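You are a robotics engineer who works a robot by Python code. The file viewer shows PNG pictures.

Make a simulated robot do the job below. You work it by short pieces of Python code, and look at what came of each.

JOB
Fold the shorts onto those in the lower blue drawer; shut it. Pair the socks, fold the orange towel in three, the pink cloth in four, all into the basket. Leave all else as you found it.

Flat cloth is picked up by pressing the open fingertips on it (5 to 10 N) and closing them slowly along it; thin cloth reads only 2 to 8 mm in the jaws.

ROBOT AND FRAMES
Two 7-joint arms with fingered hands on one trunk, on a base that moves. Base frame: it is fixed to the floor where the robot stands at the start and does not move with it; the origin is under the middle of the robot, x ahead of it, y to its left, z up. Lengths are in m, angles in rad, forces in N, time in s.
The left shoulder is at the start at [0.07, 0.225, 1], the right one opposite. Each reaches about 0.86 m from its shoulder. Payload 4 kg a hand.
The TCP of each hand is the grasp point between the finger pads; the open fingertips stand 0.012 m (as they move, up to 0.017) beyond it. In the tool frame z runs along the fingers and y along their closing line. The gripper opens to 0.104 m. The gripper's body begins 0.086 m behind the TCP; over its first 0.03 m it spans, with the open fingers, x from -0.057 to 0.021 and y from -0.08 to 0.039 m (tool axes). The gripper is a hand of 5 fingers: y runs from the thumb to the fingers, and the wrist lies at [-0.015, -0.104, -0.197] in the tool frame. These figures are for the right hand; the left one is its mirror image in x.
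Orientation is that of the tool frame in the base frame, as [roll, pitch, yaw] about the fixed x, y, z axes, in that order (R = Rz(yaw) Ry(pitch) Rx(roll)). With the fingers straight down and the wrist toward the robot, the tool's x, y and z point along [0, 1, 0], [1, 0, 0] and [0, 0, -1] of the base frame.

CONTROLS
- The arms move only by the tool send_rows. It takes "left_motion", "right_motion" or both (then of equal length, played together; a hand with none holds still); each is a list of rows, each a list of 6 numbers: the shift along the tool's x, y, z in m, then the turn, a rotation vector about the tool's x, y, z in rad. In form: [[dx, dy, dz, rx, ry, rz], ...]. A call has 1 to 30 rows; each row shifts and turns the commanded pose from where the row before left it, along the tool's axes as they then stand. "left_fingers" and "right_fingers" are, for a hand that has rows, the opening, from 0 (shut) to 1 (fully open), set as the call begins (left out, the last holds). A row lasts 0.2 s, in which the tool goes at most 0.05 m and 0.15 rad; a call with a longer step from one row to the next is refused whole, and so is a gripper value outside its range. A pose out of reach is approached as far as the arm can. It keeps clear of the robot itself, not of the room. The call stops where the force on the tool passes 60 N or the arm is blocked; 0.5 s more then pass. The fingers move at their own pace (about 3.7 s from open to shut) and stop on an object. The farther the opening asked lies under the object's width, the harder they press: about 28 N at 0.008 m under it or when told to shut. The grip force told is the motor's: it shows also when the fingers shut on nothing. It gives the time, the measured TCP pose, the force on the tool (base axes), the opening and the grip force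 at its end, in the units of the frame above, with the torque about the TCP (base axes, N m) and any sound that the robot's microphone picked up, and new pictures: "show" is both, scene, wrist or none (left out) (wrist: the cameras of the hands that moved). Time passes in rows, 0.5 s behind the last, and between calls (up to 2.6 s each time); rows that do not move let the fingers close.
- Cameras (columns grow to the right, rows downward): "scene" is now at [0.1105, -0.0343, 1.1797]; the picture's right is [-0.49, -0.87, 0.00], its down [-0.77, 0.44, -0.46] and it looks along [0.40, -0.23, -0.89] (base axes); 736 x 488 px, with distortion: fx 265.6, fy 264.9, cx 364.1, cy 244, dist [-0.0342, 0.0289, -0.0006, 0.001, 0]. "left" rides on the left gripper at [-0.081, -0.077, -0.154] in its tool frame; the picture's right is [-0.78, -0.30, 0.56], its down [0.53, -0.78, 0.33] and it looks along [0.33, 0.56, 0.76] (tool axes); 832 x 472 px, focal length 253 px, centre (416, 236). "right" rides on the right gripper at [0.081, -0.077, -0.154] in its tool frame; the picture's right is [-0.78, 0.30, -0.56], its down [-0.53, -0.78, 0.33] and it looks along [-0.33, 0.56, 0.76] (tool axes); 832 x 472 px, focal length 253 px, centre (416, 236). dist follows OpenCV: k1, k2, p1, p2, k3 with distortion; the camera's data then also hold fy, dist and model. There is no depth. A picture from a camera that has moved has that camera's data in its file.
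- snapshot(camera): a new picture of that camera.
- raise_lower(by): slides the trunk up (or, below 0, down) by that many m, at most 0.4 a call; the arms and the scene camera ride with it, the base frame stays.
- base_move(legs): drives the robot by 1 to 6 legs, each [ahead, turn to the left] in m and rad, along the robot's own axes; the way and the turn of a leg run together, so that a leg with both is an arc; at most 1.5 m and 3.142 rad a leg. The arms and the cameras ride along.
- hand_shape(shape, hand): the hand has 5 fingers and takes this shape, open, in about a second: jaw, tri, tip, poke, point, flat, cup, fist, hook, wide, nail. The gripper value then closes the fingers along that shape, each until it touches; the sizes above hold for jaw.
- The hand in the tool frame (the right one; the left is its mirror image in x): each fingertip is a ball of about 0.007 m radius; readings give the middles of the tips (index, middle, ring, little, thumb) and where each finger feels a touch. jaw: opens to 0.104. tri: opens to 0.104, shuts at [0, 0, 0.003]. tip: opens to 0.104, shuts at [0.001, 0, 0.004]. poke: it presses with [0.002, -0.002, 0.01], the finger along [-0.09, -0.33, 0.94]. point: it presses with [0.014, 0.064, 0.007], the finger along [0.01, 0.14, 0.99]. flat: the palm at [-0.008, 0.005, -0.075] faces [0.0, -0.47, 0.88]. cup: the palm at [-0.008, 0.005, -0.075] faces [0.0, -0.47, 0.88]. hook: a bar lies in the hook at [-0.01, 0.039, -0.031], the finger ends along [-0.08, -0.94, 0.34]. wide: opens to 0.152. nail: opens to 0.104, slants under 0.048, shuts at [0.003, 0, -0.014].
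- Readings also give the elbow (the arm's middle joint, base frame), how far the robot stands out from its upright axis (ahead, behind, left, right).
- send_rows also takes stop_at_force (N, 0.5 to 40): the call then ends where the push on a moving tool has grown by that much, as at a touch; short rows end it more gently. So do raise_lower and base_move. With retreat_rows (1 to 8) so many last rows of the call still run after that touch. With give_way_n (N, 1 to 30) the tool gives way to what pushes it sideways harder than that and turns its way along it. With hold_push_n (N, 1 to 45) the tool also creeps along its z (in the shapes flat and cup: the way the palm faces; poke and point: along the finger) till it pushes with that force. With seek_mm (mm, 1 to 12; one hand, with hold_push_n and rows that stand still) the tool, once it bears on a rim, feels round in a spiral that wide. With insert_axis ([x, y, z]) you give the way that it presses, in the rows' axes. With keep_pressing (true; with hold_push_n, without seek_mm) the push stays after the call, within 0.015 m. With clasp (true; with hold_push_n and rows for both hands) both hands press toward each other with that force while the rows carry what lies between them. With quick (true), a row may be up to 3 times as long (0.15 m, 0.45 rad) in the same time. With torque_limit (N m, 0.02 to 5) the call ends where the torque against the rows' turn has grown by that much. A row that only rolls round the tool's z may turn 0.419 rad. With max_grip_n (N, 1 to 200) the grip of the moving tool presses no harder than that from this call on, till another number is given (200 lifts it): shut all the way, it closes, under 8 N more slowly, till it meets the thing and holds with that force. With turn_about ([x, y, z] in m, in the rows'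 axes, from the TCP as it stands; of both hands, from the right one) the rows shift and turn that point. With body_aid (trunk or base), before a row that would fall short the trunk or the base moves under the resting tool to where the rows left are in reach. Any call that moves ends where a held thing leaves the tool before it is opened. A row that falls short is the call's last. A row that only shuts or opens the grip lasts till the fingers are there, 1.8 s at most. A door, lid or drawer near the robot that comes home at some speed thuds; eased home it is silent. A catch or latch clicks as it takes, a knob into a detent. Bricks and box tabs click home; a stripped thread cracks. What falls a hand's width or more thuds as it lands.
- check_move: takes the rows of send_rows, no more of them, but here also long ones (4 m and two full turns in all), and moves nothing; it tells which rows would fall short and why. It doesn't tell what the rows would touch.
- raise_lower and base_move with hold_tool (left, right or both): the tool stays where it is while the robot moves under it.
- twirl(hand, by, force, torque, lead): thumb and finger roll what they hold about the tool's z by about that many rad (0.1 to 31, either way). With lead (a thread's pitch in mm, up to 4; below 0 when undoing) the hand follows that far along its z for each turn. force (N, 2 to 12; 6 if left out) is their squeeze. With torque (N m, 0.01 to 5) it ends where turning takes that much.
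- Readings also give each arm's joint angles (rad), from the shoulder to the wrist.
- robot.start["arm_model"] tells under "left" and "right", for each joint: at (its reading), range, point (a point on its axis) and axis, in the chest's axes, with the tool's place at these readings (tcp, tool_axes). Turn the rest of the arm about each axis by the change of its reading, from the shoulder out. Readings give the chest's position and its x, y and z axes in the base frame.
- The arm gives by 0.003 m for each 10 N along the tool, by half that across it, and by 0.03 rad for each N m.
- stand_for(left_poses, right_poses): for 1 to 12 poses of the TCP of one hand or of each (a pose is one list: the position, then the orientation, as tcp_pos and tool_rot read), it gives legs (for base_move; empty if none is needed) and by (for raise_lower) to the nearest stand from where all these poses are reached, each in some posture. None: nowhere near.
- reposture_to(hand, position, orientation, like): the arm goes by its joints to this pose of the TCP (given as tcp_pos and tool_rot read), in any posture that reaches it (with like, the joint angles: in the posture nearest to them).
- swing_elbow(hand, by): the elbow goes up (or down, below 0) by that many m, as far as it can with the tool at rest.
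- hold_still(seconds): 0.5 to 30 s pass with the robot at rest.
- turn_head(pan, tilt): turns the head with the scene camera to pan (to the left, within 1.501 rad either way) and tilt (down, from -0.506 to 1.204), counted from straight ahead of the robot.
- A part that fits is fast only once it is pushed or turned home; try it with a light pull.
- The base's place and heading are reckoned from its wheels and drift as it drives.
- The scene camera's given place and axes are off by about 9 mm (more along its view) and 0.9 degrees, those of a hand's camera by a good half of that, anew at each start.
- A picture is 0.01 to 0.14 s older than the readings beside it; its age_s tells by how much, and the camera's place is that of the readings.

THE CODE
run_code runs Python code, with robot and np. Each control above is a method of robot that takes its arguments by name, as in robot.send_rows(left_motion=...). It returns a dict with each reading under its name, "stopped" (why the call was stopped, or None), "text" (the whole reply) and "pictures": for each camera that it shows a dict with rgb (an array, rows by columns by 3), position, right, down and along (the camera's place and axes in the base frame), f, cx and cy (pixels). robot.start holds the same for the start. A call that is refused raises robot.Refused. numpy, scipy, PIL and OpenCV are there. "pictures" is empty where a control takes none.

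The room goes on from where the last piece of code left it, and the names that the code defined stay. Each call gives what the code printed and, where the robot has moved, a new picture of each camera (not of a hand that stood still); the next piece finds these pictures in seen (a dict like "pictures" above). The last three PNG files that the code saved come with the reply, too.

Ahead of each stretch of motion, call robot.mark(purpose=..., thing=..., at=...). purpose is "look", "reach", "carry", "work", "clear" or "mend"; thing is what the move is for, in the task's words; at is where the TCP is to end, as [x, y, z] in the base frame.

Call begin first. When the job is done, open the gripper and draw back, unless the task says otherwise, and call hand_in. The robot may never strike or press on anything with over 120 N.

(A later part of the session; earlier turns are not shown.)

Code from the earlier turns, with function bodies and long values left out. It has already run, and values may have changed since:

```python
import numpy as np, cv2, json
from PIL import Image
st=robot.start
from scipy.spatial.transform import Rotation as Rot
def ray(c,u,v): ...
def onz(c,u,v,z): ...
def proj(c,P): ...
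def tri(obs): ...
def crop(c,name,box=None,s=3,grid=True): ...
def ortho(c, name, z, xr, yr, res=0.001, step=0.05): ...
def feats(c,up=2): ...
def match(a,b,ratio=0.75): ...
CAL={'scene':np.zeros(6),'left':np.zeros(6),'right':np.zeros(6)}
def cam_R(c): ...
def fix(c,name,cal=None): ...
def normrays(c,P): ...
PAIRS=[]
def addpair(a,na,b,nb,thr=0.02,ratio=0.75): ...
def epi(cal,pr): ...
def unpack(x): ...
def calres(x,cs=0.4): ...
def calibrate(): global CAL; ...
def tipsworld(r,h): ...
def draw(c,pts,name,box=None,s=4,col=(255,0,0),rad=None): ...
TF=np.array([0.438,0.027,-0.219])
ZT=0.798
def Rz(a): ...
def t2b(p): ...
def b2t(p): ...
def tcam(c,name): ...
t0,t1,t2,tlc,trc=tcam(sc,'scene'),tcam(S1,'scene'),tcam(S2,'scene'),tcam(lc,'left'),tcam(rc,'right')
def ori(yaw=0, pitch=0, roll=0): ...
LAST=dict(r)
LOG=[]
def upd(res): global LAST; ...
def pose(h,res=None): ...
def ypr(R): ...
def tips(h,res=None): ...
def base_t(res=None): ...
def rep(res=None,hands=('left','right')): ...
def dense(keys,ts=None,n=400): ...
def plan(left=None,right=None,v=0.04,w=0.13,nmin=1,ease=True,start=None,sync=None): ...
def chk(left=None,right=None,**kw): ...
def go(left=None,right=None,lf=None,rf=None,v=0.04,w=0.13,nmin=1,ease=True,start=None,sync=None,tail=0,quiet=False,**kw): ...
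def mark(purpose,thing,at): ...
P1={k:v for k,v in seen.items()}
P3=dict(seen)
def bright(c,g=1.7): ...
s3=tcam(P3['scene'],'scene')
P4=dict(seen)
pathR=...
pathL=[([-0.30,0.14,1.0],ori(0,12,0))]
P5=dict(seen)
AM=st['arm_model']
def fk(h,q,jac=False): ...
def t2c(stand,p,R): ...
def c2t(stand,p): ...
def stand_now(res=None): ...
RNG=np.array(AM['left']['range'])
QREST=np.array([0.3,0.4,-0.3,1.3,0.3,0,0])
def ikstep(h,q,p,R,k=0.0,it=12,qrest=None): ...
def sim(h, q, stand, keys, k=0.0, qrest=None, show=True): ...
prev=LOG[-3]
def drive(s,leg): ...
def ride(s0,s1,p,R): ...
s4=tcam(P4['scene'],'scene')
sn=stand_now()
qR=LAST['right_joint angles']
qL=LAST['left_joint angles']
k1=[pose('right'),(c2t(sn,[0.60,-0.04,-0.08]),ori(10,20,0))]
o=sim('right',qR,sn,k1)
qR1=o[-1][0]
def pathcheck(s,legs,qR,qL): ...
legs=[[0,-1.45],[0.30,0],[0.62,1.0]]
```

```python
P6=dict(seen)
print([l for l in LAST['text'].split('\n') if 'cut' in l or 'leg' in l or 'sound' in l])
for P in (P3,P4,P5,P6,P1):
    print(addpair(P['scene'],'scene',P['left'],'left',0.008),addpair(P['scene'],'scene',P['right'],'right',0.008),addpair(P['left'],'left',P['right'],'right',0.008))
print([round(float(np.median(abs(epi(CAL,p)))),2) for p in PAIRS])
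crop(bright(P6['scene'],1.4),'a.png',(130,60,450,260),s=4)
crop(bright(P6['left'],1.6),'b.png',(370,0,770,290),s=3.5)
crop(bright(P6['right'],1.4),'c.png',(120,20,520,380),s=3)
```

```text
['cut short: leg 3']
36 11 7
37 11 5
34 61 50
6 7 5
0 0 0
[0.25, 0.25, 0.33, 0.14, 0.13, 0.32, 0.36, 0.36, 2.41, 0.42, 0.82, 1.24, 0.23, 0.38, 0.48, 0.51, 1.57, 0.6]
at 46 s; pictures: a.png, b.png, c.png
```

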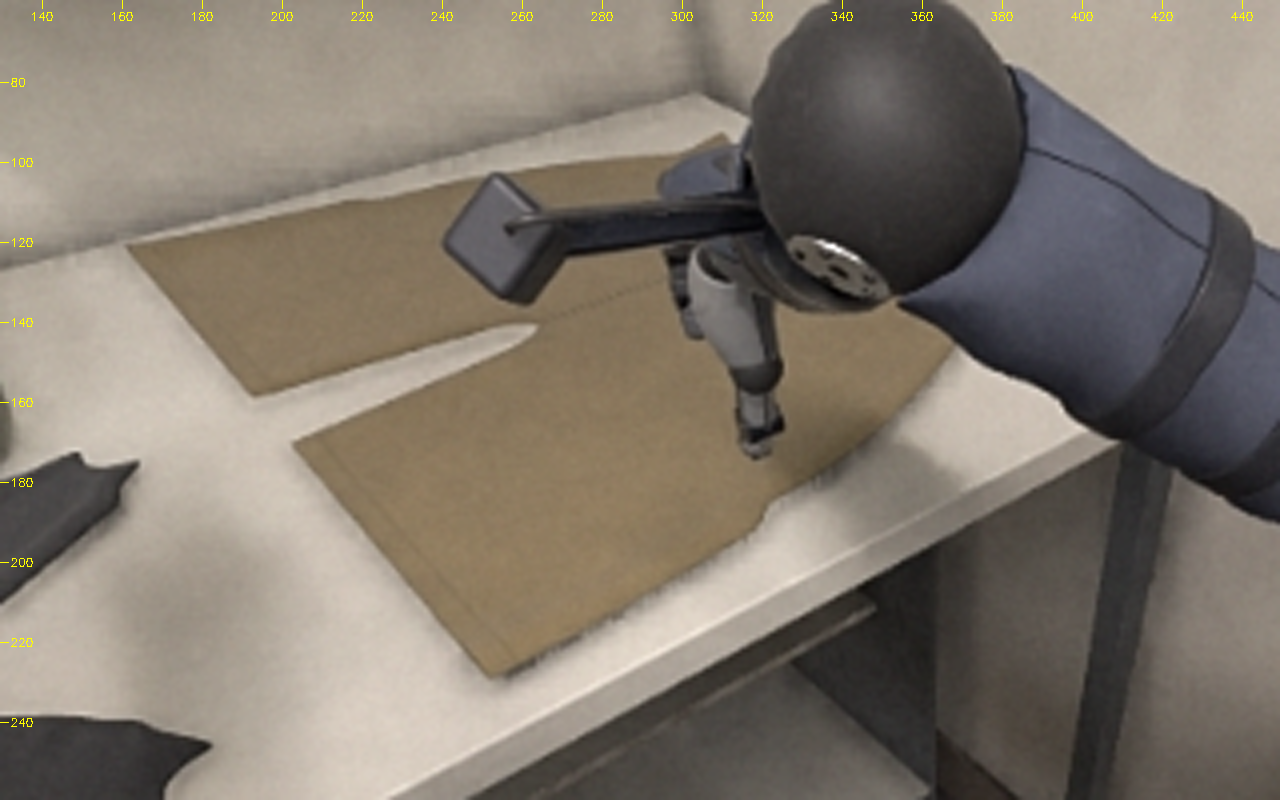

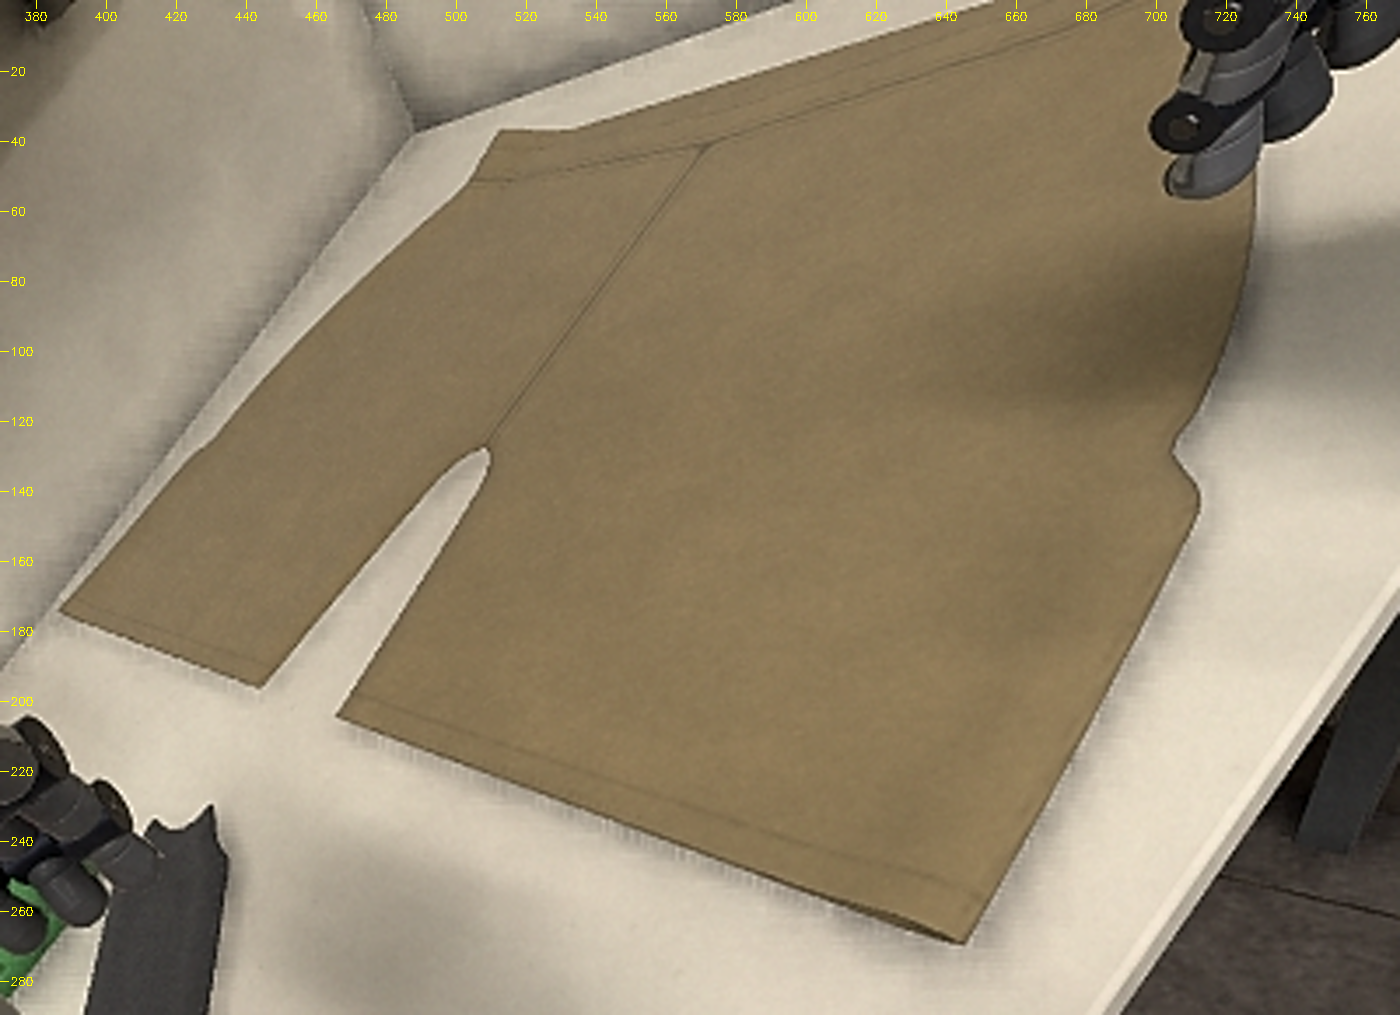

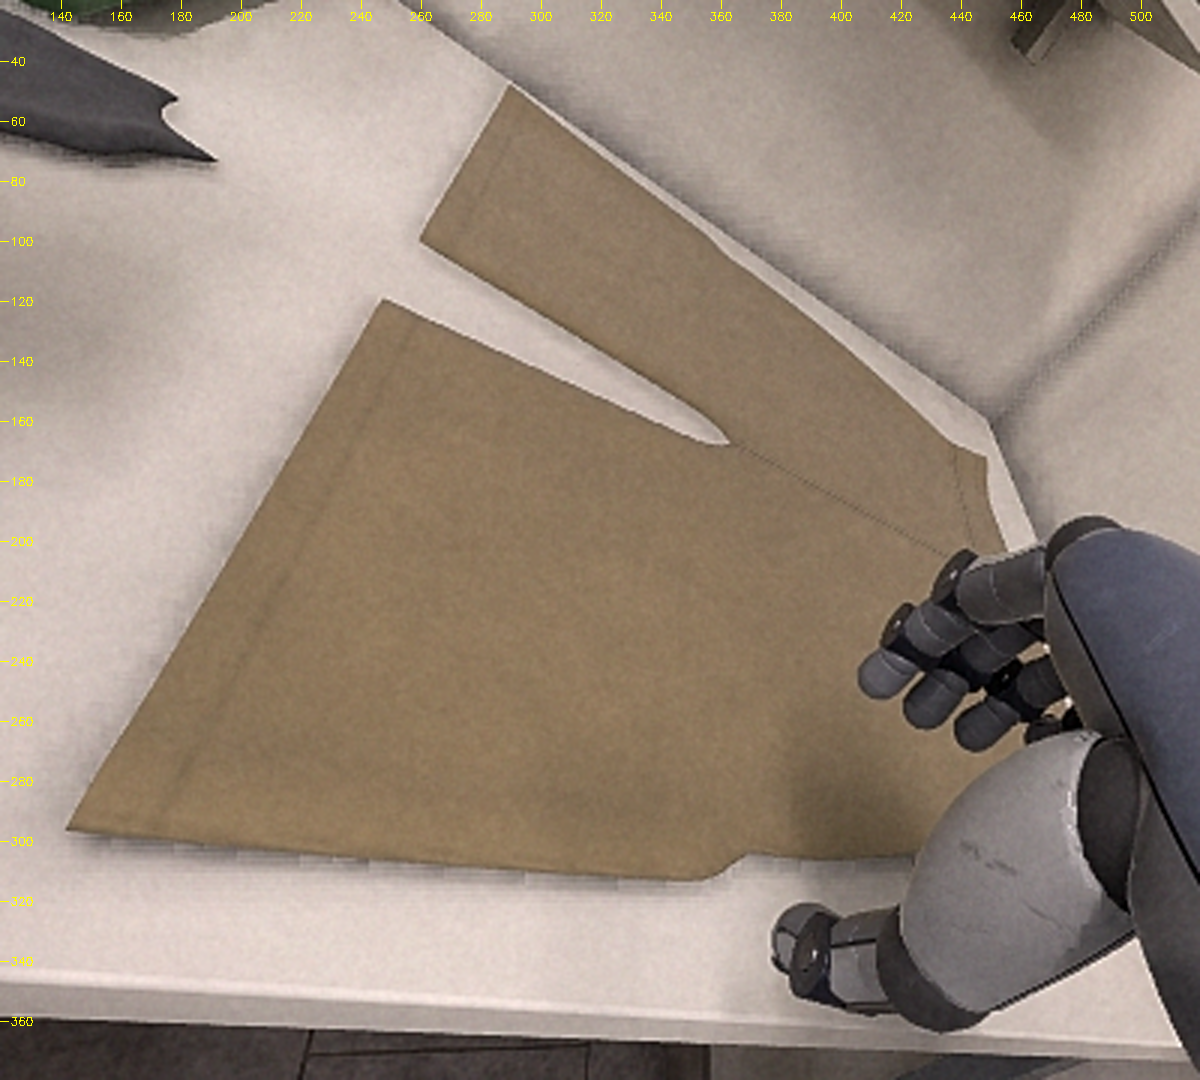

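```python
PAIRS[:]=[p for p in PAIRS if np.median(abs(epi(CAL,p)))<1.0]
pts6={'farhem':((161.3,120.5),(386.6,173.6),(289.7,47.7)),
'farin':((193.3,158.5),(444.4,196),(259.7,99.3)),
'nearin':((202.6,170),(465.6,204),(247.7,118.8)),
'nearhem':((253.3,228.8),(645,269.3),(141.5,295.8)),
'farwaist':((310.5,92.6),(512.3,36.6),(448.4,171.8)),
'tablecorner':((304,82.4),(488,37.2),(448.7,159.3)),
'crotch':((263.5,140.8),(508.5,127),(363,167))}
names=('scene','left','right')
for i,j in ((0,1),(0,2),(1,2)):
    a,b=P6[names[i]],P6[names[j]]
    PAIRS.append((a,names[i],normrays(a,[v[i] for v in pts6.values()]),b,names[j],normrays(b,[v[j] for v in pts6.values()])))
calibrate()
C6={n:tcam(P6[n],n) for n in names}
for k,v in pts6.items():
    X,e=tri([(C6[n],*uv) for n,uv in zip(names,v)]);print(k,np.round(X,4),np.round(e,4))
print('edge',np.round([onz(C6['right'],122,346.5,ZT),onz(C6['right'],510,367,ZT),onz(C6['scene'],228,258,ZT),onz(C6['scene'],400,166.5,ZT),onz(C6['left'],686,288,ZT),onz(C6['left'],768,177,ZT)],4))
print('near waist from earlier',np.round(tri([(t1,568,180),(t2,343,232),(s3,668,95)])[0],3))
print('door frame',np.round(onz(C6['scene'],426,344,0),3),np.round(onz(C6['scene'],437,351,0),3))
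```

```text
scene [  0.5  -0.4 -16.1   2.4   7.3  15.8] +- [1.7 1.4 0.6 1.  1.2 0.9]
left [ 6.3  0.1  8.4  0.2 -2.5 -2.5] +- [1.7 1.7 1.1 0.9 0.8 0.8]
right [-0.4  2.8 -2.2  5.1 -1.3 -0.7] +- [1.9 2.1 1.3 0.8 0.9 1.1]
[0.22, 0.28, 0.43, 0.12, 0.14, 0.45, 0.32, 0.12, 0.34, 0.76, 0.11, 0.17, 0.12, 0.3, 0.7, 0.2, 0.18, 0.19]
farhem [ 0.6511 -1.0071  0.808 ] [0.0009 0.0007 0.0004]
farin [ 0.3729 -1.0067  0.8012] [0.0007 0.0005 0.0004]
nearin [ 0.3058 -1.0062  0.7997] [0.0002 0.0002 0.0004]
nearhem [ 0.0206 -1.006   0.8049] [0.0003 0.0003 0.0002]
farwaist [ 0.528  -1.4854  0.8164] [0.0014 0.0005 0.0019]
tablecorner [ 0.6751 -1.5515  0.8021] [0.0007 0.0004 0.001 ]
crotch [ 0.3355 -1.1932  0.8028] [0.001  0.0008 0.001 ]
edge [[-0.0118 -1.0097  0.798 ]
 [-0.0121 -1.4625  0.798 ]
 [-0.0105 -0.9381  0.798 ]
 [-0.0108 -1.3981  0.798 ]
 [-0.0121 -1.0047  0.798 ]
 [-0.0158 -1.142   0.798 ]]
near waist from earlier [ 0.16  -1.493  0.805]
door frame [-0.261 -1.432  0.   ] [-0.313 -1.444  0.   ]
at 46 s; pictures: none, as the robot has not moved
```

```python
def shiftTF(du,dv,da=0):
    global TF
    o=t2b([du,dv,0]);TF=np.array([o[0],o[1],TF[2]+da])
shiftTF(-0.012,0.005)
sn=stand_now();print(sn)
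print(LAST['left_fingertips'],LAST['right_fingertips'])
hd=np.degrees(sn[2])
kR=[pose('right'),(c2t(sn,[0.75,-0.09,-0.11]),ori(hd+10,12,0))]
kL=[pose('left'),(c2t(sn,[0.70,0.17,-0.11]),ori(hd+10,10,0))]
qR1=sim('right',LAST['right_joint angles'],sn,kR)[-1][0];qL1=sim('left',LAST['left_joint angles'],sn,kL)[-1][0]
legs=[[0.24,0],[0.12,0.225]]
sA=pathcheck(sn,legs,qR1,qL1)
pL=(np.array([0.625,-1.045,0.812]),ori(0,0,0));pR=(np.array([0.505,-1.44,0.812]),ori(0,0,0))
qR2=sim('right',qR1,sA,[ride(sn,sA,*kR[1]),pR])[-1][0];qL2=sim('left',qL1,sA,[ride(sn,sA,*kL[1]),pL])[-1][0]
mL=(np.array([0.50,-1.06,0.93]),ori(0,12,0));mR=(np.array([0.48,-1.445,0.875]),ori(0,12,0))
qR3=sim('right',qR2,sA,[pR,mR])[-1][0];qL3=sim('left',qL2,sA,[pL,mL])[-1][0]
for leg in ([-0.28,0],[-0.28,-0.1],[-0.28,-0.14]):
    sC=drive(sA,leg);print(leg,np.round(sC,2),np.round(ride(sA,sC,*mL)[0],3),np.round(ride(sA,sC,*mR)[0],3),'Relb',np.round(c2t(sC,fk('right',qR3)[2][3]),2))
eL=(np.array([0.06,-1.045,0.83]),ori(0,35,0));eR=(np.array([0.18,-1.44,0.83]),ori(0,35,0))
o=sim('right',qR3,sC,[ride(sA,sC,*mR),eR]);o=sim('left',qL3,sC,[ride(sA,sC,*mL),eL])
```

```text
[-0.49707559 -0.84219475 -0.485       0.9988    ]
[[-0.0056, 0.0341, 0.0041], [0.0112, 0.036, 0.0037], [0.0276, 0.0363, -0.0002], [0.0421, 0.0379, -0.012], [0.0003, -0.036, 0.0032]] [[0.0062, 0.0362, 0.0036], [-0.011, 0.0365, 0.0044], [-0.0276, 0.0353, -0.0005], [-0.0422, 0.0377, -0.0131], [0.0001, -0.0361, 0.0027]]
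right end q [1.35, 0.3, -0.94, 1.18, 0.7, -1.25, 0.53] elbow [-0.3  -1.29  0.94] max err 0.0 0.0 elbow v [-1.32 -1.29] zmin 0.91
left end q [1.56, 0.57, -1.35, 1.47, 0.83, -1.37, 1.07] elbow [ 0.   -0.67  1.  ] max err 0.0 0.0 elbow v [-0.67 -0.5 ] zmin 1.0
[-0.44 -0.87 -0.48] dr 0.33 Relb [-0.25 -1.32] R [ 0.18 -1.3 ] L [ 0.25 -1.05] Lelb [ 0.05 -0.7 ]
[-0.39 -0.9  -0.48] dr 0.36 Relb [-0.19 -1.35] R [ 0.23 -1.33] L [ 0.31 -1.07] Lelb [ 0.11 -0.72]
[-0.34 -0.93 -0.48] dr 0.4 Relb [-0.14 -1.38] R [ 0.28 -1.36] L [ 0.36 -1.1 ] Lelb [ 0.16 -0.75]
[-0.28 -0.95 -0.48] dr 0.44 Relb [-0.09 -1.4 ] R [ 0.34 -1.38] L [ 0.41 -1.13] Lelb [ 0.21 -0.78]
[-0.26 -0.97 -0.43] dr 0.46 Relb [-0.03 -1.41] R [ 0.39 -1.36] L [ 0.45 -1.1 ] Lelb [ 0.23 -0.76]
[-0.23 -0.98 -0.37] dr 0.49 Relb [ 0.02 -1.4 ] R [ 0.44 -1.34] L [ 0.48 -1.08] Lelb [ 0.24 -0.75]
[-0.2  -0.99 -0.32] dr 0.51 Relb [ 0.07 -1.4 ] R [ 0.48 -1.31] L [ 0.52 -1.05] Lelb [ 0.26 -0.73]
[-0.17 -1.   -0.26] dr 0.53 Relb [ 0.12 -1.39] R [ 0.53 -1.28] L [ 0.55 -1.01] Lelb [ 0.27 -0.72]
right end q [1.34, 0.42, -0.87, 0.79, 1.01, -1.18, -0.04] elbow [ 0.1  -1.43  0.94] max err 0.0 0.0 elbow v [-1.43 -1.39] zmin 0.94
left end q [1.52, 0.21, -1.36, 0.71, 0.93, -1.19, 0.82] elbow [ 0.28 -0.83  0.99] max err 0.0 0.0 elbow v [-0.83 -0.72] zmin 0.99
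right end q [1.26, 0.62, -0.8, 1.2, 0.99, -1.14, 0.12] elbow [ 0.05 -1.48  0.93] max err 0.0 0.0 elbow v [-1.48 -1.43] zmin 0.93
left end q [1.65, 0.45, -1.37, 1.55, 0.81, -1.58, 1.26] elbow [ 0.28 -0.75  1.03] max err 0.0 0.0 elbow v [-0.83 -0.75] zmin 0.99
[-0.28, 0] [-0.44 -0.93 -0.26  1.  ] [ 0.229 -0.988  0.93 ] [ 0.209 -1.373  0.875] Relb [-0.22 -1.4   0.93]
[-0.28, -0.1] [-0.44 -0.91 -0.36  1.  ] [ 0.224 -1.042  0.93 ] [ 0.166 -1.423  0.875] Relb [-0.27 -1.41  0.93]
[-0.28, -0.14] [-0.44 -0.91 -0.4   1.  ] [ 0.22  -1.063  0.93 ] [ 0.147 -1.441  0.875] Relb [-0.28 -1.41  0.93]
right end q [0.99, 0.65, -0.7, 1.23, 1.14, -0.58, -0.18] elbow [-0.32 -1.41  0.86] max err 0.0 0.0 elbow v [-1.41 -1.41] zmin 0.86
left end q [1.83, 0.2, -2.03, 2.14, 0.66, -1.99, 2.31] elbow [ 0.03 -0.81  1.07] max err 0.0 0.0 elbow v [-0.81 -0.72] zmin 0.98
at 46 s; pictures: none, as the robot has not moved
```

```python
def swing(h,q,dz):
    q=np.array(q,float);P,R,pts=fk(h,q);z0=pts[3][2]
    for i in range(400):
        _,_,pts,J=fk(h,q,True);n=np.linalg.svd(J)[2][-1]
        g=(fk(h,q+1e-3*n)[2][3][2]-pts[3][2])/1e-3
        need=z0+dz-pts[3][2]
        if abs(need)<1e-3 or abs(g)<0.01:break
        q=ikstep(h,q+n*np.clip(need/g,-0.03,0.03),P,R)[0]
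    return q
for dzT,sw in ((0.10,-0.08),(0.10,-0.12),(0.14,-0.10)):
    print('---',dzT,sw)
    s2=sn+[0,0,0,dzT]
    kR=[ride(sn,s2,*pose('right')),(c2t(sn,[0.745,-0.09,-0.11]),ori(hd+10,12,0))]
    kL=[ride(sn,s2,*pose('left')),(c2t(sn,[0.70,0.17,-0.11]),ori(hd+10,10,0))]
    qR1=sim('right',LAST['right_joint angles'],s2,kR)[-1][0];qL1=sim('left',LAST['left_joint angles'],s2,kL)[-1][0]
    qR1=swing('right',qR1,sw);print('swung',np.round(qR1,2),np.round(c2t(s2,fk('right',qR1)[2][3]),2))
    sA=drive(drive(s2,legs[0]),legs[1])
    qR2=sim('right',qR1,sA,[ride(s2,sA,*kR[1]),pR])[-1][0];qL2=sim('left',qL1,sA,[ride(s2,sA,*kL[1]),pL])[-1][0]
    mL=(np.array([0.50,-1.06,0.93]),ori(0,12,0));mR=(np.array([0.49,-1.445,0.875]),ori(0,8,0))
    qR3=sim('right',qR2,sA,[pR,mR])[-1][0];qL3=sim('left',qL2,sA,[pL,mL])[-1][0]
    sC=drive(sA,[-0.28,-0.11]);print(np.round(sC,2),np.round(ride(sA,sC,*mL)[0],3),np.round(ride(sA,sC,*mR)[0],3),'Relb',np.round(c2t(sC,fk('right',qR3)[2][3]),2))
    o=sim('right',qR3,sC,[ride(sA,sC,*mR),eR]);o=sim('left',qL3,sC,[ride(sA,sC,*mL),eL])
```

```text
--- 0.1 -0.08
right end q [1.19, 0.33, -1.0, 1.23, 0.61, -1.1, 0.6] elbow [-0.32 -1.29  0.99] max err 0.0 0.0 elbow v [-1.32 -1.29] zmin 0.99
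left end q [1.4, 0.58, -1.41, 1.49, 0.68, -1.25, 1.18] elbow [-0.   -0.66  1.05] max err 0.0 0.0 elbow v [-0.66 -0.5 ] zmin 1.05
swung [ 0.9  -0.1  -0.16  1.23  0.04 -1.28  0.04] [-0.28 -1.17  0.91]
right end q [1.07, 0.14, -0.04, 0.72, 0.32, -1.19, -0.36] elbow [ 0.11 -1.35  0.96] max err 0.0 0.0 elbow v [-1.35 -1.27] zmin 0.91
left end q [1.37, 0.18, -1.4, 0.64, 0.87, -1.03, 0.86] elbow [ 0.27 -0.84  1.04] max err 0.0 0.0 elbow v [-0.84 -0.71] zmin 1.04
right end q [0.97, 0.17, 0.01, 1.07, 0.36, -1.3, -0.33] elbow [ 0.09 -1.36  0.93] max err 0.0 0.0 elbow v [-1.36 -1.35] zmin 0.93
left end q [1.48, 0.48, -1.44, 1.6, 0.66, -1.49, 1.37] elbow [ 0.28 -0.75  1.07] max err 0.0 0.0 elbow v [-0.84 -0.75] zmin 1.04
[-0.44 -0.91 -0.37  1.1 ] [ 0.223 -1.047  0.93 ] [ 0.171 -1.428  0.875] Relb [-0.21 -1.3   0.93]
right end q [0.7, 0.17, 0.17, 1.14, 0.83, -0.84, -0.81] elbow [-0.27 -1.28  0.86] max err 0.0 0.0 elbow v [-1.3  -1.28] zmin 0.86
left end q [1.57, 0.15, -2.14, 2.0, 0.42, -1.99, 2.34] elbow [ 0.03 -0.82  1.09] max err 0.0 0.0 elbow v [-0.82 -0.71] zmin 1.01
--- 0.1 -0.12
right end q [1.19, 0.33, -1.0, 1.23, 0.61, -1.1, 0.6] elbow [-0.32 -1.29  0.99] max err 0.0 0.0 elbow v [-1.32 -1.29] zmin 0.99
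left end q [1.4, 0.58, -1.41, 1.49, 0.68, -1.25, 1.18] elbow [-0.   -0.66  1.05] max err 0.0 0.0 elbow v [-0.66 -0.5 ] zmin 1.05
swung [ 0.9  -0.1  -0.16  1.23  0.04 -1.28  0.04] [-0.28 -1.17  0.91]
right end q [1.07, 0.14, -0.04, 0.72, 0.32, -1.19, -0.36] elbow [ 0.11 -1.35  0.96] max err 0.0 0.0 elbow v [-1.35 -1.27] zmin 0.91
left end q [1.37, 0.18, -1.4, 0.64, 0.87, -1.03, 0.86] elbow [ 0.27 -0.84  1.04] max err 0.0 0.0 elbow v [-0.84 -0.71] zmin 1.04
right end q [0.97, 0.17, 0.01, 1.07, 0.36, -1.3, -0.33] elbow [ 0.09 -1.36  0.93] max err 0.0 0.0 elbow v [-1.36 -1.35] zmin 0.93
left end q [1.48, 0.48, -1.44, 1.6, 0.66, -1.49, 1.37] elbow [ 0.28 -0.75  1.07] max err 0.0 0.0 elbow v [-0.84 -0.75] zmin 1.04
[-0.44 -0.91 -0.37  1.1 ] [ 0.223 -1.047  0.93 ] [ 0.171 -1.428  0.875] Relb [-0.21 -1.3   0.93]
right end q [0.7, 0.17, 0.17, 1.14, 0.83, -0.84, -0.81] elbow [-0.27 -1.28  0.86] max err 0.0 0.0 elbow v [-1.3  -1.28] zmin 0.86
left end q [1.57, 0.15, -2.14, 2.0, 0.42, -1.99, 2.34] elbow [ 0.03 -0.82  1.09] max err 0.0 0.0 elbow v [-0.82 -0.71] zmin 1.01
--- 0.14 -0.1
right end q [1.13, 0.33, -1.03, 1.2, 0.57, -1.02, 0.62] elbow [-0.32 -1.29  1.01] max err 0.0 0.0 elbow v [-1.32 -1.29] zmin 1.01
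left end q [1.33, 0.57, -1.44, 1.47, 0.62, -1.19, 1.21] elbow [-0.01 -0.66  1.07] max err 0.0 0.0 elbow v [-0.66 -0.5 ] zmin 1.07
swung [ 0.84 -0.09 -0.18  1.2   0.04 -1.19  0.05] [-0.3  -1.16  0.94]
right end q [1.05, 0.14, -0.06, 0.64, 0.35, -1.08, -0.38] elbow [ 0.11 -1.35  0.99] max err 0.0 0.0 elbow v [-1.35 -1.27] zmin 0.94
left end q [1.32, 0.14, -1.4, 0.54, 0.85, -0.95, 0.85] elbow [ 0.27 -0.86  1.06] max err 0.0 0.0 elbow v [-0.86 -0.71] zmin 1.06
right end q [0.92, 0.18, -0.01, 1.04, 0.39, -1.21, -0.34] elbow [ 0.08 -1.36  0.96] max err 0.0 0.0 elbow v [-1.36 -1.35] zmin 0.96
left end q [1.42, 0.48, -1.47, 1.6, 0.59, -1.44, 1.41] elbow [ 0.28 -0.75  1.09] max err 0.0 0.0 elbow v [-0.86 -0.75] zmin 1.06
[-0.44 -0.91 -0.37  1.14] [ 0.223 -1.047  0.93 ] [ 0.171 -1.428  0.875] Relb [-0.22 -1.3   0.96]
right end q [0.67, 0.19, 0.14, 1.05, 0.93, -0.75, -0.91] elbow [-0.28 -1.28  0.9 ] max err 0.0 0.0 elbow v [-1.3  -1.28] zmin 0.9
left end q [1.03, 0.3, -1.72, 1.93, -0.2, -2.0, 1.83] elbow [-0.01 -0.75  0.97] max err 0.0 0.0 elbow v [-0.76 -0.71] zmin 0.97
at 46 s; pictures: none, as the robot has not moved
```

```python
mark('reach','shorts',[0.53,-1.28,0.89])
upd(robot.raise_lower(by=0.10))
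go(right=kR[1:],left=kL[1:],lf=0.45,rf=0.45)
upd(robot.swing_elbow(hand='right',by=-0.07));upd(robot.swing_elbow(hand='left',by=-0.06));rep()
sn=stand_now()
_=pathcheck(sn,[[0.23,0],[0.12,0.225]],LAST['right_joint angles'],LAST['left_joint angles'])
```

```text
t 51.2 stopped None base [-0.497 -0.842 -0.485] chest z 1.0985 out [0.81, 0.27, 0.46, 0.39]
  left [ 0.2008 -1.0183  0.8895] ypr [-17.9   9.9   0. ] F [-1.6 -1.1  1.1] w 0.0473 g 0.1 elb [-0.   -0.66  1.05] q [1.4, 0.59, -1.41, 1.5, 0.68, -1.25, 1.18]
  right [ 0.1207 -1.2692  0.8894] ypr [-17.8  11.9   0.1] F [-2.7  0.3 -1.1] w 0.0475 g 0.0 elb [-0.32 -1.29  0.99] q [1.18, 0.32, -0.98, 1.22, 0.61, -1.1, 0.58]
    left joints allow a turn about the tool's z of : [1.92, -1.745]
    right joints allow a turn about the tool's z of : [1.396, -1.222]
t 53.7 stopped None base [-0.497 -0.842 -0.485] chest z 1.0981 out [0.81, 0.27, 0.45, 0.31]
  left [ 0.2008 -1.0182  0.8892] ypr [-17.7   9.8  -0.1] F [ 0.2 -1.7  0.2] w 0.0473 g 0.0 elb [-0.02 -0.68  0.99] q [1.16, 0.51, -1.04, 1.5, 0.5, -1.38, 0.98]
  right [ 0.1204 -1.2694  0.8894] ypr [-17.8  11.9   0.1] F [-1.8 -1.1 -1.2] w 0.0475 g 0.3 elb [-0.3  -1.21  0.92] q [0.96, 0.05, -0.41, 1.22, 0.23, -1.25, 0.22]
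[-0.45 -0.87 -0.48] dr 0.32 Relb [-0.25 -1.24] R [ 0.17 -1.29] L [ 0.25 -1.04] Lelb [ 0.03 -0.7 ]
[-0.4  -0.9  -0.48] dr 0.36 Relb [-0.19 -1.27] R [ 0.22 -1.32] L [ 0.3  -1.07] Lelb [ 0.08 -0.73]
[-0.34 -0.92 -0.48] dr 0.39 Relb [-0.14 -1.29] R [ 0.27 -1.35] L [ 0.35 -1.1 ] Lelb [ 0.13 -0.75]
[-0.29 -0.95 -0.48] dr 0.43 Relb [-0.09 -1.32] R [ 0.33 -1.37] L [ 0.4  -1.12] Lelb [ 0.19 -0.78]
[-0.27 -0.96 -0.43] dr 0.46 Relb [-0.05 -1.32] R [ 0.37 -1.35] L [ 0.44 -1.1 ] Lelb [ 0.2  -0.77]
[-0.24 -0.97 -0.37] dr 0.48 Relb [ 0.   -1.32] R [ 0.42 -1.33] L [ 0.47 -1.07] Lelb [ 0.22 -0.75]
[-0.21 -0.98 -0.32] dr 0.5 Relb [ 0.05 -1.32] R [ 0.47 -1.3 ] L [ 0.51 -1.04] Lelb [ 0.23 -0.74]
[-0.18 -0.99 -0.26] dr 0.52 Relb [ 0.1  -1.31] R [ 0.52 -1.27] L [ 0.54 -1.01] Lelb [ 0.25 -0.72]
at 54 s; pictures: scene, right, left
```

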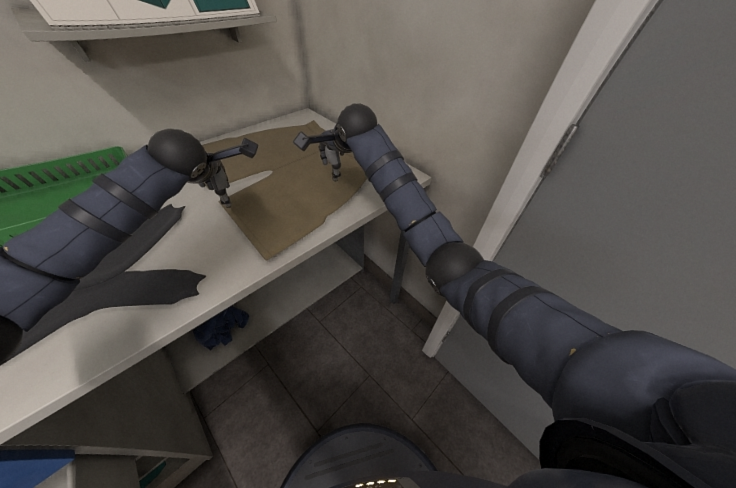

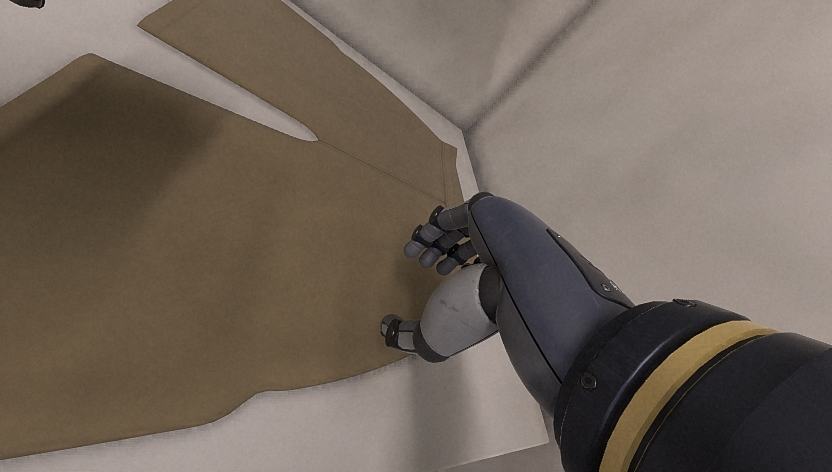

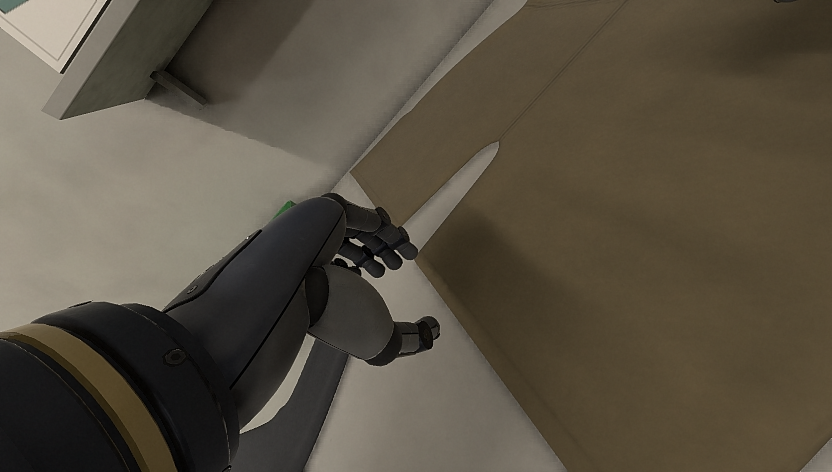

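```python
P7=dict(seen)
upd(robot.base_move(legs=[[0.23,0],[0.12,0.225]]));rep()
```

```text
t 56.9 stopped None base [-0.188 -0.984 -0.263] chest z 1.0982 out [0.8, 0.27, 0.45, 0.31]
  left [ 0.533  -1.0057  0.8898] ypr [-4.9  9.9  0. ] F [ 1.1 -0.7 -0.8] w 0.0473 g 0.0 elb [ 0.24 -0.72  0.99] q [1.16, 0.52, -1.04, 1.5, 0.5, -1.38, 0.99]
  right [ 0.5109 -1.2685  0.8897] ypr [-4.9 12.   0.1] F [-2.  -1.5 -0.2] w 0.0475 g 0.0 elb [ 0.09 -1.31  0.92] q [0.96, 0.05, -0.41, 1.22, 0.23, -1.25, 0.22]
at 57 s; pictures: scene, right, left
```

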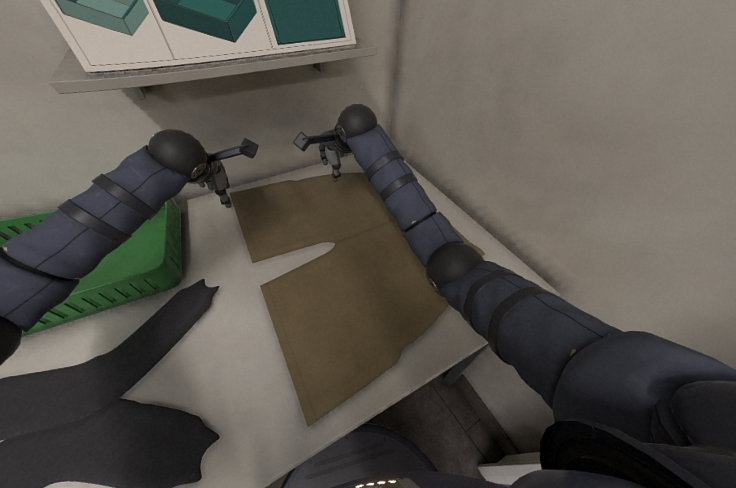

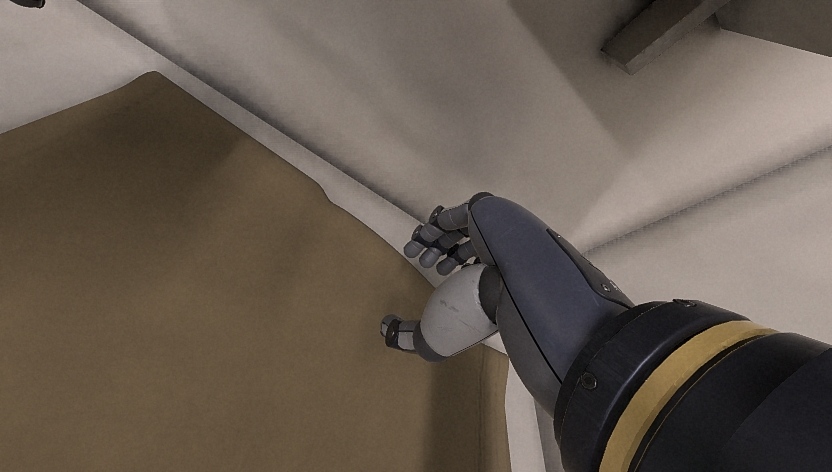

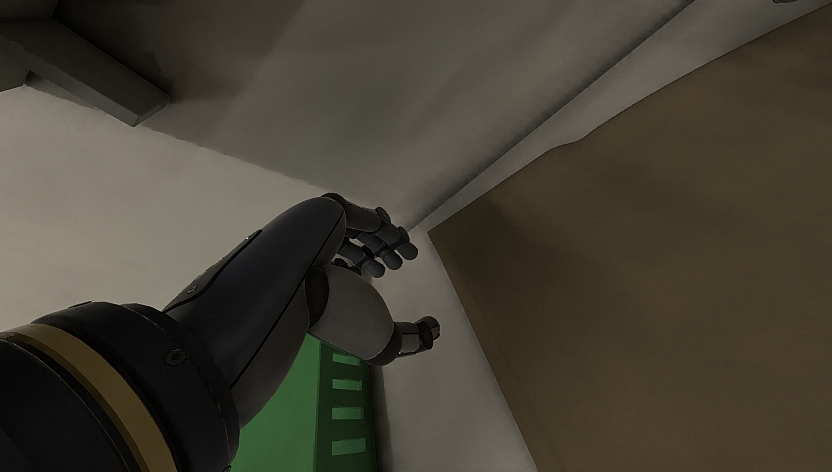

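```python
def cams(P=None): 
    P=P or seen
    return {n:tcam(P[n],n) for n in P}
def orthos(C,z,xr,yr,res=0.001,step=0.05,names=('scene','left','right'),gain=(1.4,2.0,1.4)):
    for n,f,g in zip(names,'abc',gain):
        if n in C: ortho(bright(C[n],g),f+'.png',z,xr,yr,res,step)
P8=dict(seen);C8=cams(P8)
orthos(C8,0.803,(-0.05,0.75),(-1.62,-0.85),res=0.0008)
print(tri([(C8['scene'],230.5,193),(C8['left'],427,232)]))
print(LAST['left_fingertips'],LAST['right_fingertips'])
```

```text
(array([ 0.65649637, -1.00831707,  0.8084301 ]), [0.0026836426108687497, 0.0026836426108687696])
[[-0.0061, 0.0299, 0.004], [0.0109, 0.0316, 0.0039], [0.0275, 0.031, -0.0002], [0.0419, 0.0334, -0.0127], [0.0004, -0.0309, 0.0024]] [[0.0057, 0.0308, 0.0035], [-0.01, 0.031, 0.0051], [-0.0267, 0.0311, -0.0004], [-0.0426, 0.0331, -0.013], [0.0002, -0.0311, 0.0026]]
at 57 s; pictures: a.png, b.png, c.png
```

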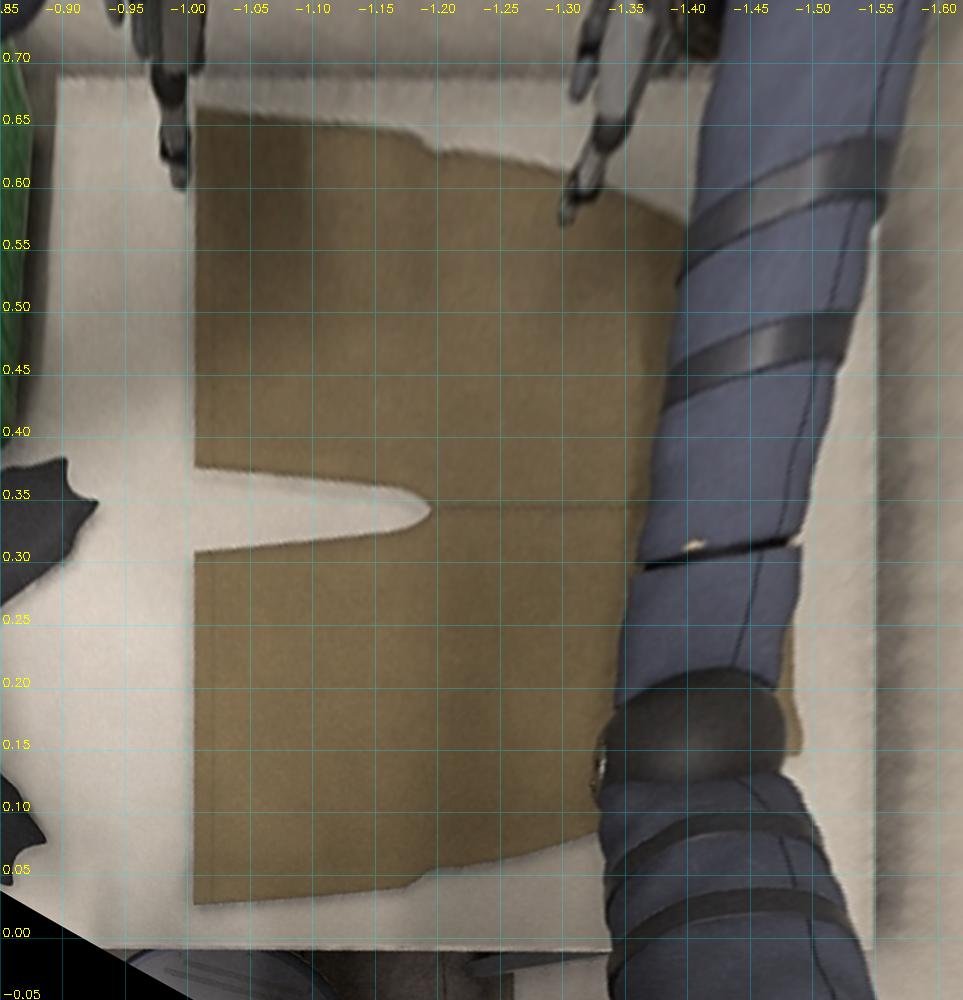

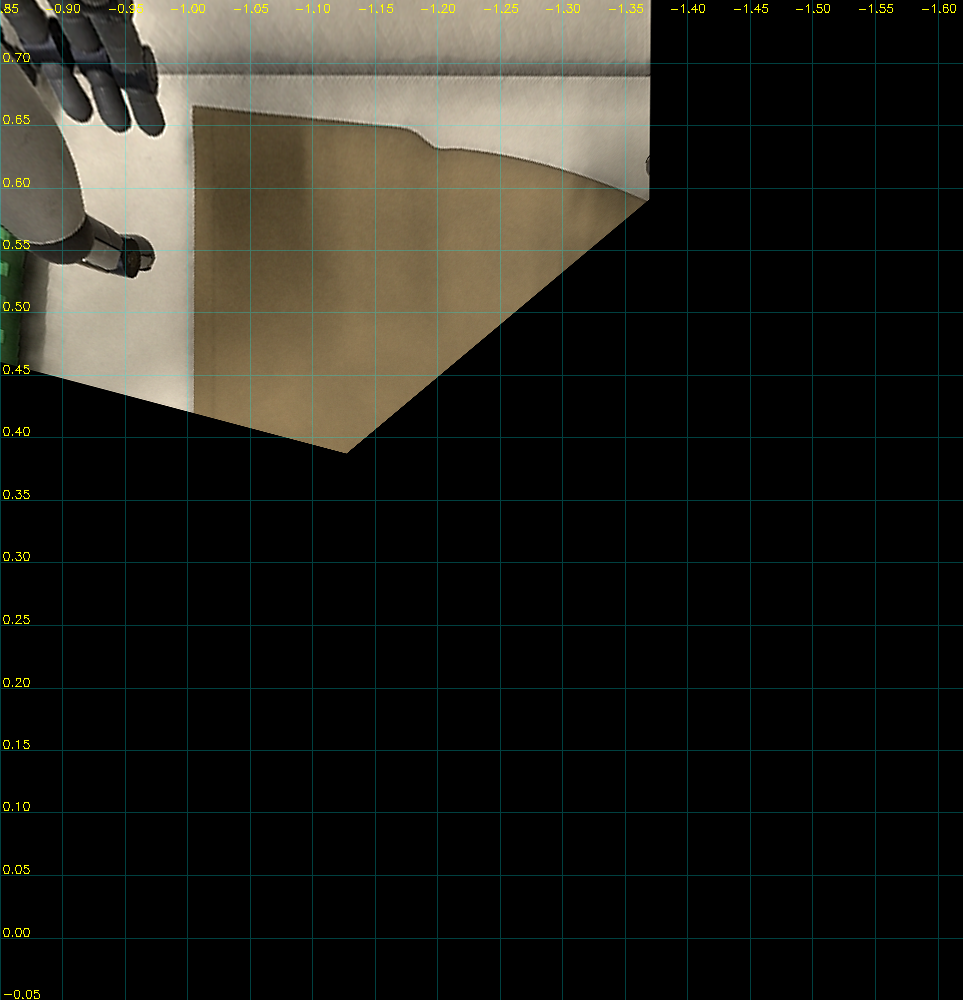

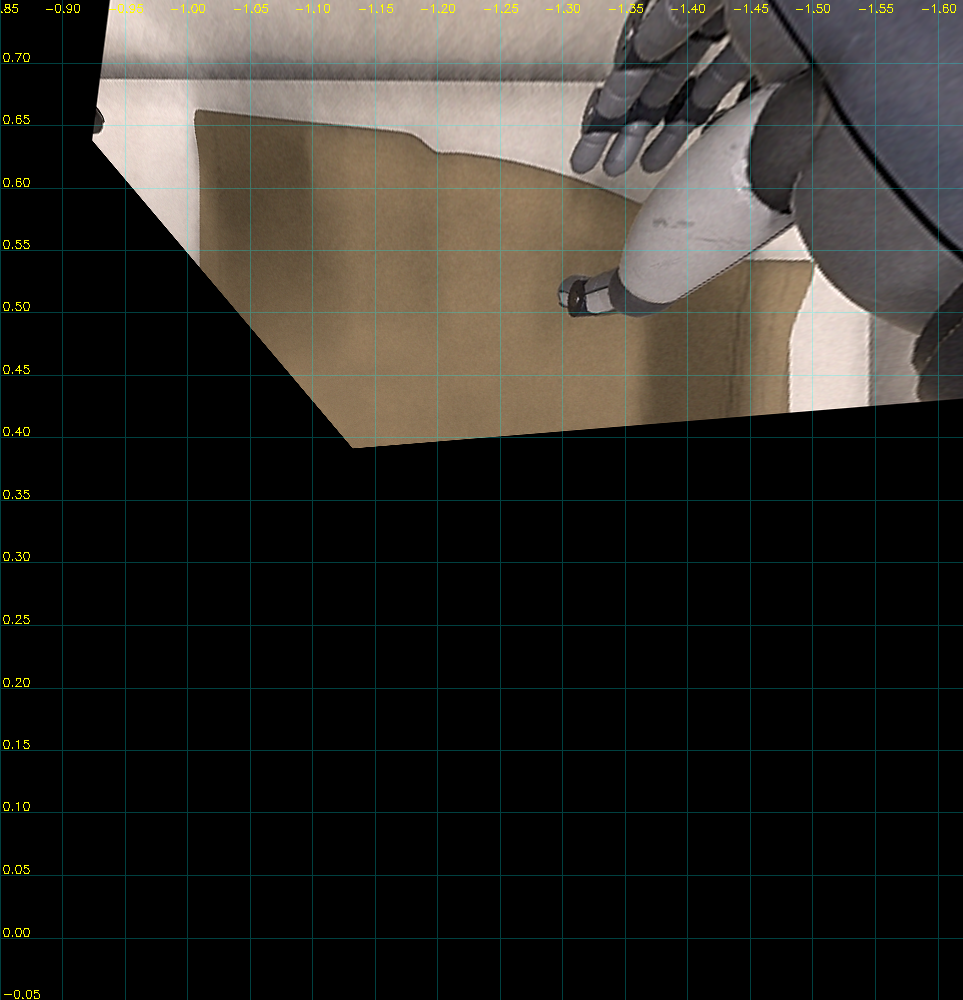

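```python
pL=np.array([0.619,-1.042,0.822]);pR=np.array([0.512,-1.447,0.822])
pathL=[(pL+[-0.012,0.005,0.025],ori(-3,3,0)),(pL,ori(-3,1.5,0))]
pathR=[(pR+[0,0.02,0.03],ori(-2,2,0)),(pR,ori(0,0,0))]
mark('reach','shorts, far hem and waist corners',pL)
if chk(left=pathL,right=pathR):
    go(left=pathL,right=pathR)
    Z=[[0]*6]
    upd(robot.send_rows(left_motion=Z*6,right_motion=Z*6,hold_push_n=7));rep()
    print(np.round(tips('left'),4),np.round(tips('right'),4))
```

```text
7 rows; every row is in reach
t 58.8 stopped None base [-0.188 -0.984 -0.263] chest z 1.0981 out [0.86, 0.27, 0.33, 0.35]
  left [ 0.6193 -1.0426  0.8212] ypr [-3.   1.4 -0.1] F [-0.9 -0.4  1.2] w 0.0473 g 0.0 elb [ 0.26 -0.84  1.01] q [1.28, 0.14, -1.03, 0.64, 0.58, -1.08, 0.71]
  right [ 0.5127 -1.4469  0.8218] ypr [0.1 0.1 0.2] F [-0.8 -0.7  1.3] w 0.0475 g 0.0 elb [ 0.11 -1.36  1.02] q [1.27, 0.2, -0.41, 0.38, 0.66, -1.01, -0.36]
    left joints allow a turn about the tool's z of : [0.698, -0.349]
    right joints allow a turn about the tool's z of : [0.873, 0.0]
t 60.4 stopped None base [-0.188 -0.984 -0.263] chest z 1.0982 out [0.86, 0.27, 0.33, 0.35]
  left [ 0.6187 -1.042   0.8133] ypr [-3.   1.5 -0.3] F [-1.1 -1.3  6.2] w 0.0467 g 0.1 elb [ 0.25 -0.85  1.01] q [1.27, 0.13, -1.03, 0.61, 0.58, -1.05, 0.71]
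  right [ 0.5127 -1.4462  0.8141] ypr [-0.   0.1  0.1] F [-1.9 -0.7  6. ] w 0.0467 g 0.0 elb [ 0.12 -1.36  1.02] q [1.29, 0.18, -0.4, 0.32, 0.66, -0.97, -0.38]
    left_mean force : [-0.48, -0.57, 2.48]
    right_mean force : [-1.24, -0.73, 2.77]
    left joints allow a turn about the tool's z of : [0.698, -0.349]
    right joints allow a turn about the tool's z of : [0.873, 0.0]
[[ 0.6483 -1.0496  0.8101]
 [ 0.6509 -1.0327  0.8102]
 [ 0.651  -1.0161  0.8142]
 [ 0.6539 -1.0018  0.8267]
 [ 0.5879 -1.04    0.8101]] [[ 0.5435 -1.4405  0.8107]
 [ 0.5437 -1.4562  0.809 ]
 [ 0.5437 -1.4729  0.8145]
 [ 0.5457 -1.4888  0.8271]
 [ 0.4816 -1.4459  0.8115]]
at 60 s; pictures: scene, right, left
```

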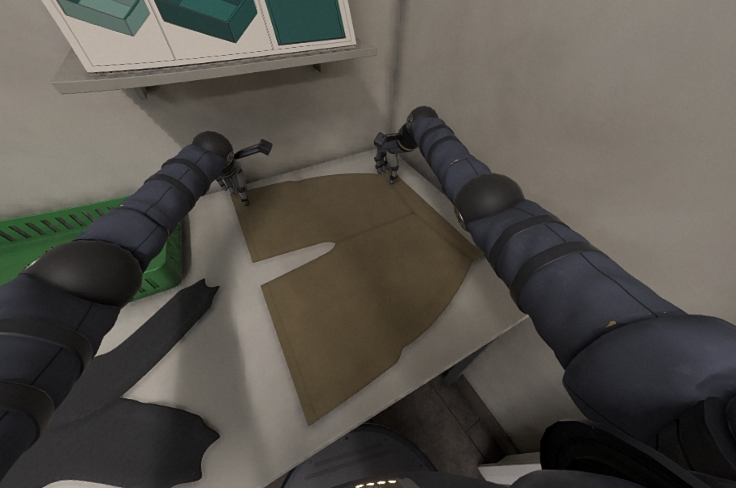

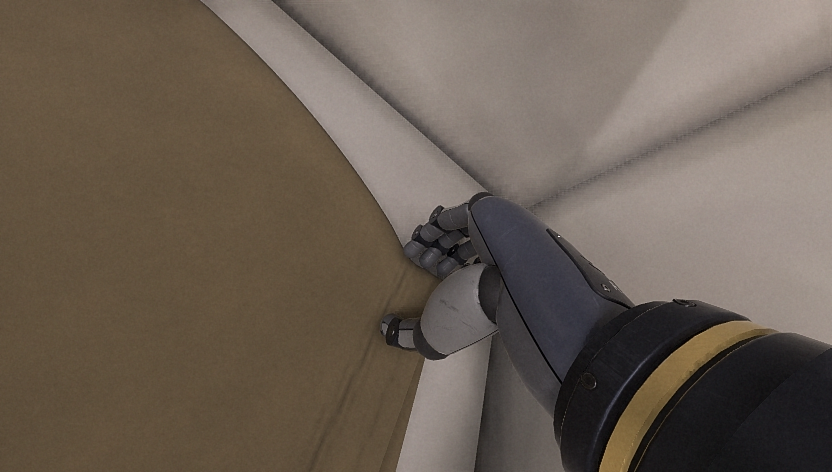

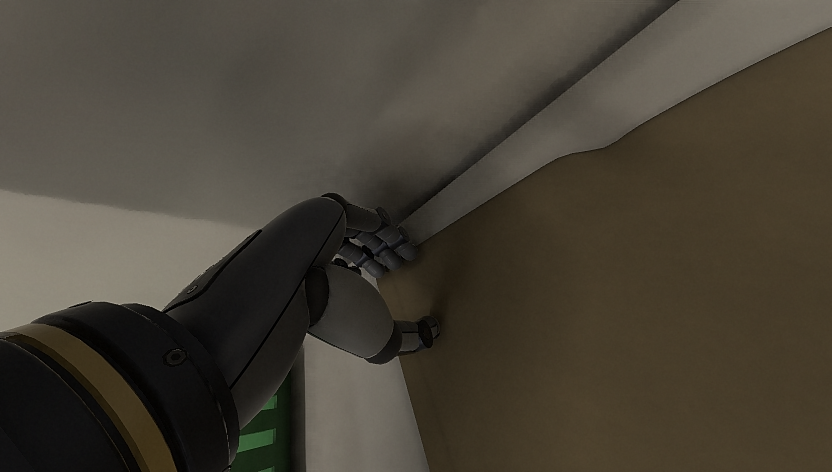

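```python
ZT=0.801
mark('work','shorts, pinch far edge',pL)
upd(robot.send_rows(left_motion=Z*10,right_motion=Z*10,left_fingers=0,right_fingers=0,hold_push_n=7,show='wrist'));rep()
def zoomhands(P=None,names=('left','right')):
    P=P or LAST['pictures'];ims=[]
    for n in names:
        box=(300,170,540,400)
        im=P[n]['rgb'][box[1]:box[3],box[0]:box[2]].astype(float);im=np.clip(im*(120/im.mean()),0,255).astype(np.uint8)
        ims.append(cv2.resize(im,None,fx=3,fy=3,interpolation=cv2.INTER_CUBIC))
    Image.fromarray(np.hstack(ims)).save('z.png')
zoomhands()
```

```text
t 64.8 stopped None base [-0.188 -0.984 -0.263] chest z 1.0981 out [0.84, 0.27, 0.33, 0.35]
  left [ 0.6184 -1.0425  0.813 ] ypr [-3.   1.7 -0.2] F [-2.  -2.5  6.7] w 0.0 g 27.8 elb [ 0.25 -0.85  1.01] q [1.27, 0.13, -1.03, 0.61, 0.58, -1.05, 0.71]
  right [ 0.5125 -1.446   0.8136] ypr [-0.   0.3  0.1] F [-3.6 -0.9  7. ] w 0.0 g 27.7 elb [ 0.12 -1.36  1.02] q [1.28, 0.18, -0.4, 0.32, 0.66, -0.97, -0.38]
    left_mean force : [-2.31, -2.23, 7.15]
    right_mean force : [-3.22, -0.05, 7.26]
    left joints allow a turn about the tool's z of : [0.698, -0.349]
    right joints allow a turn about the tool's z of : [0.873, 0.0]
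at 65 s; pictures: scene, right, left, z.png
```

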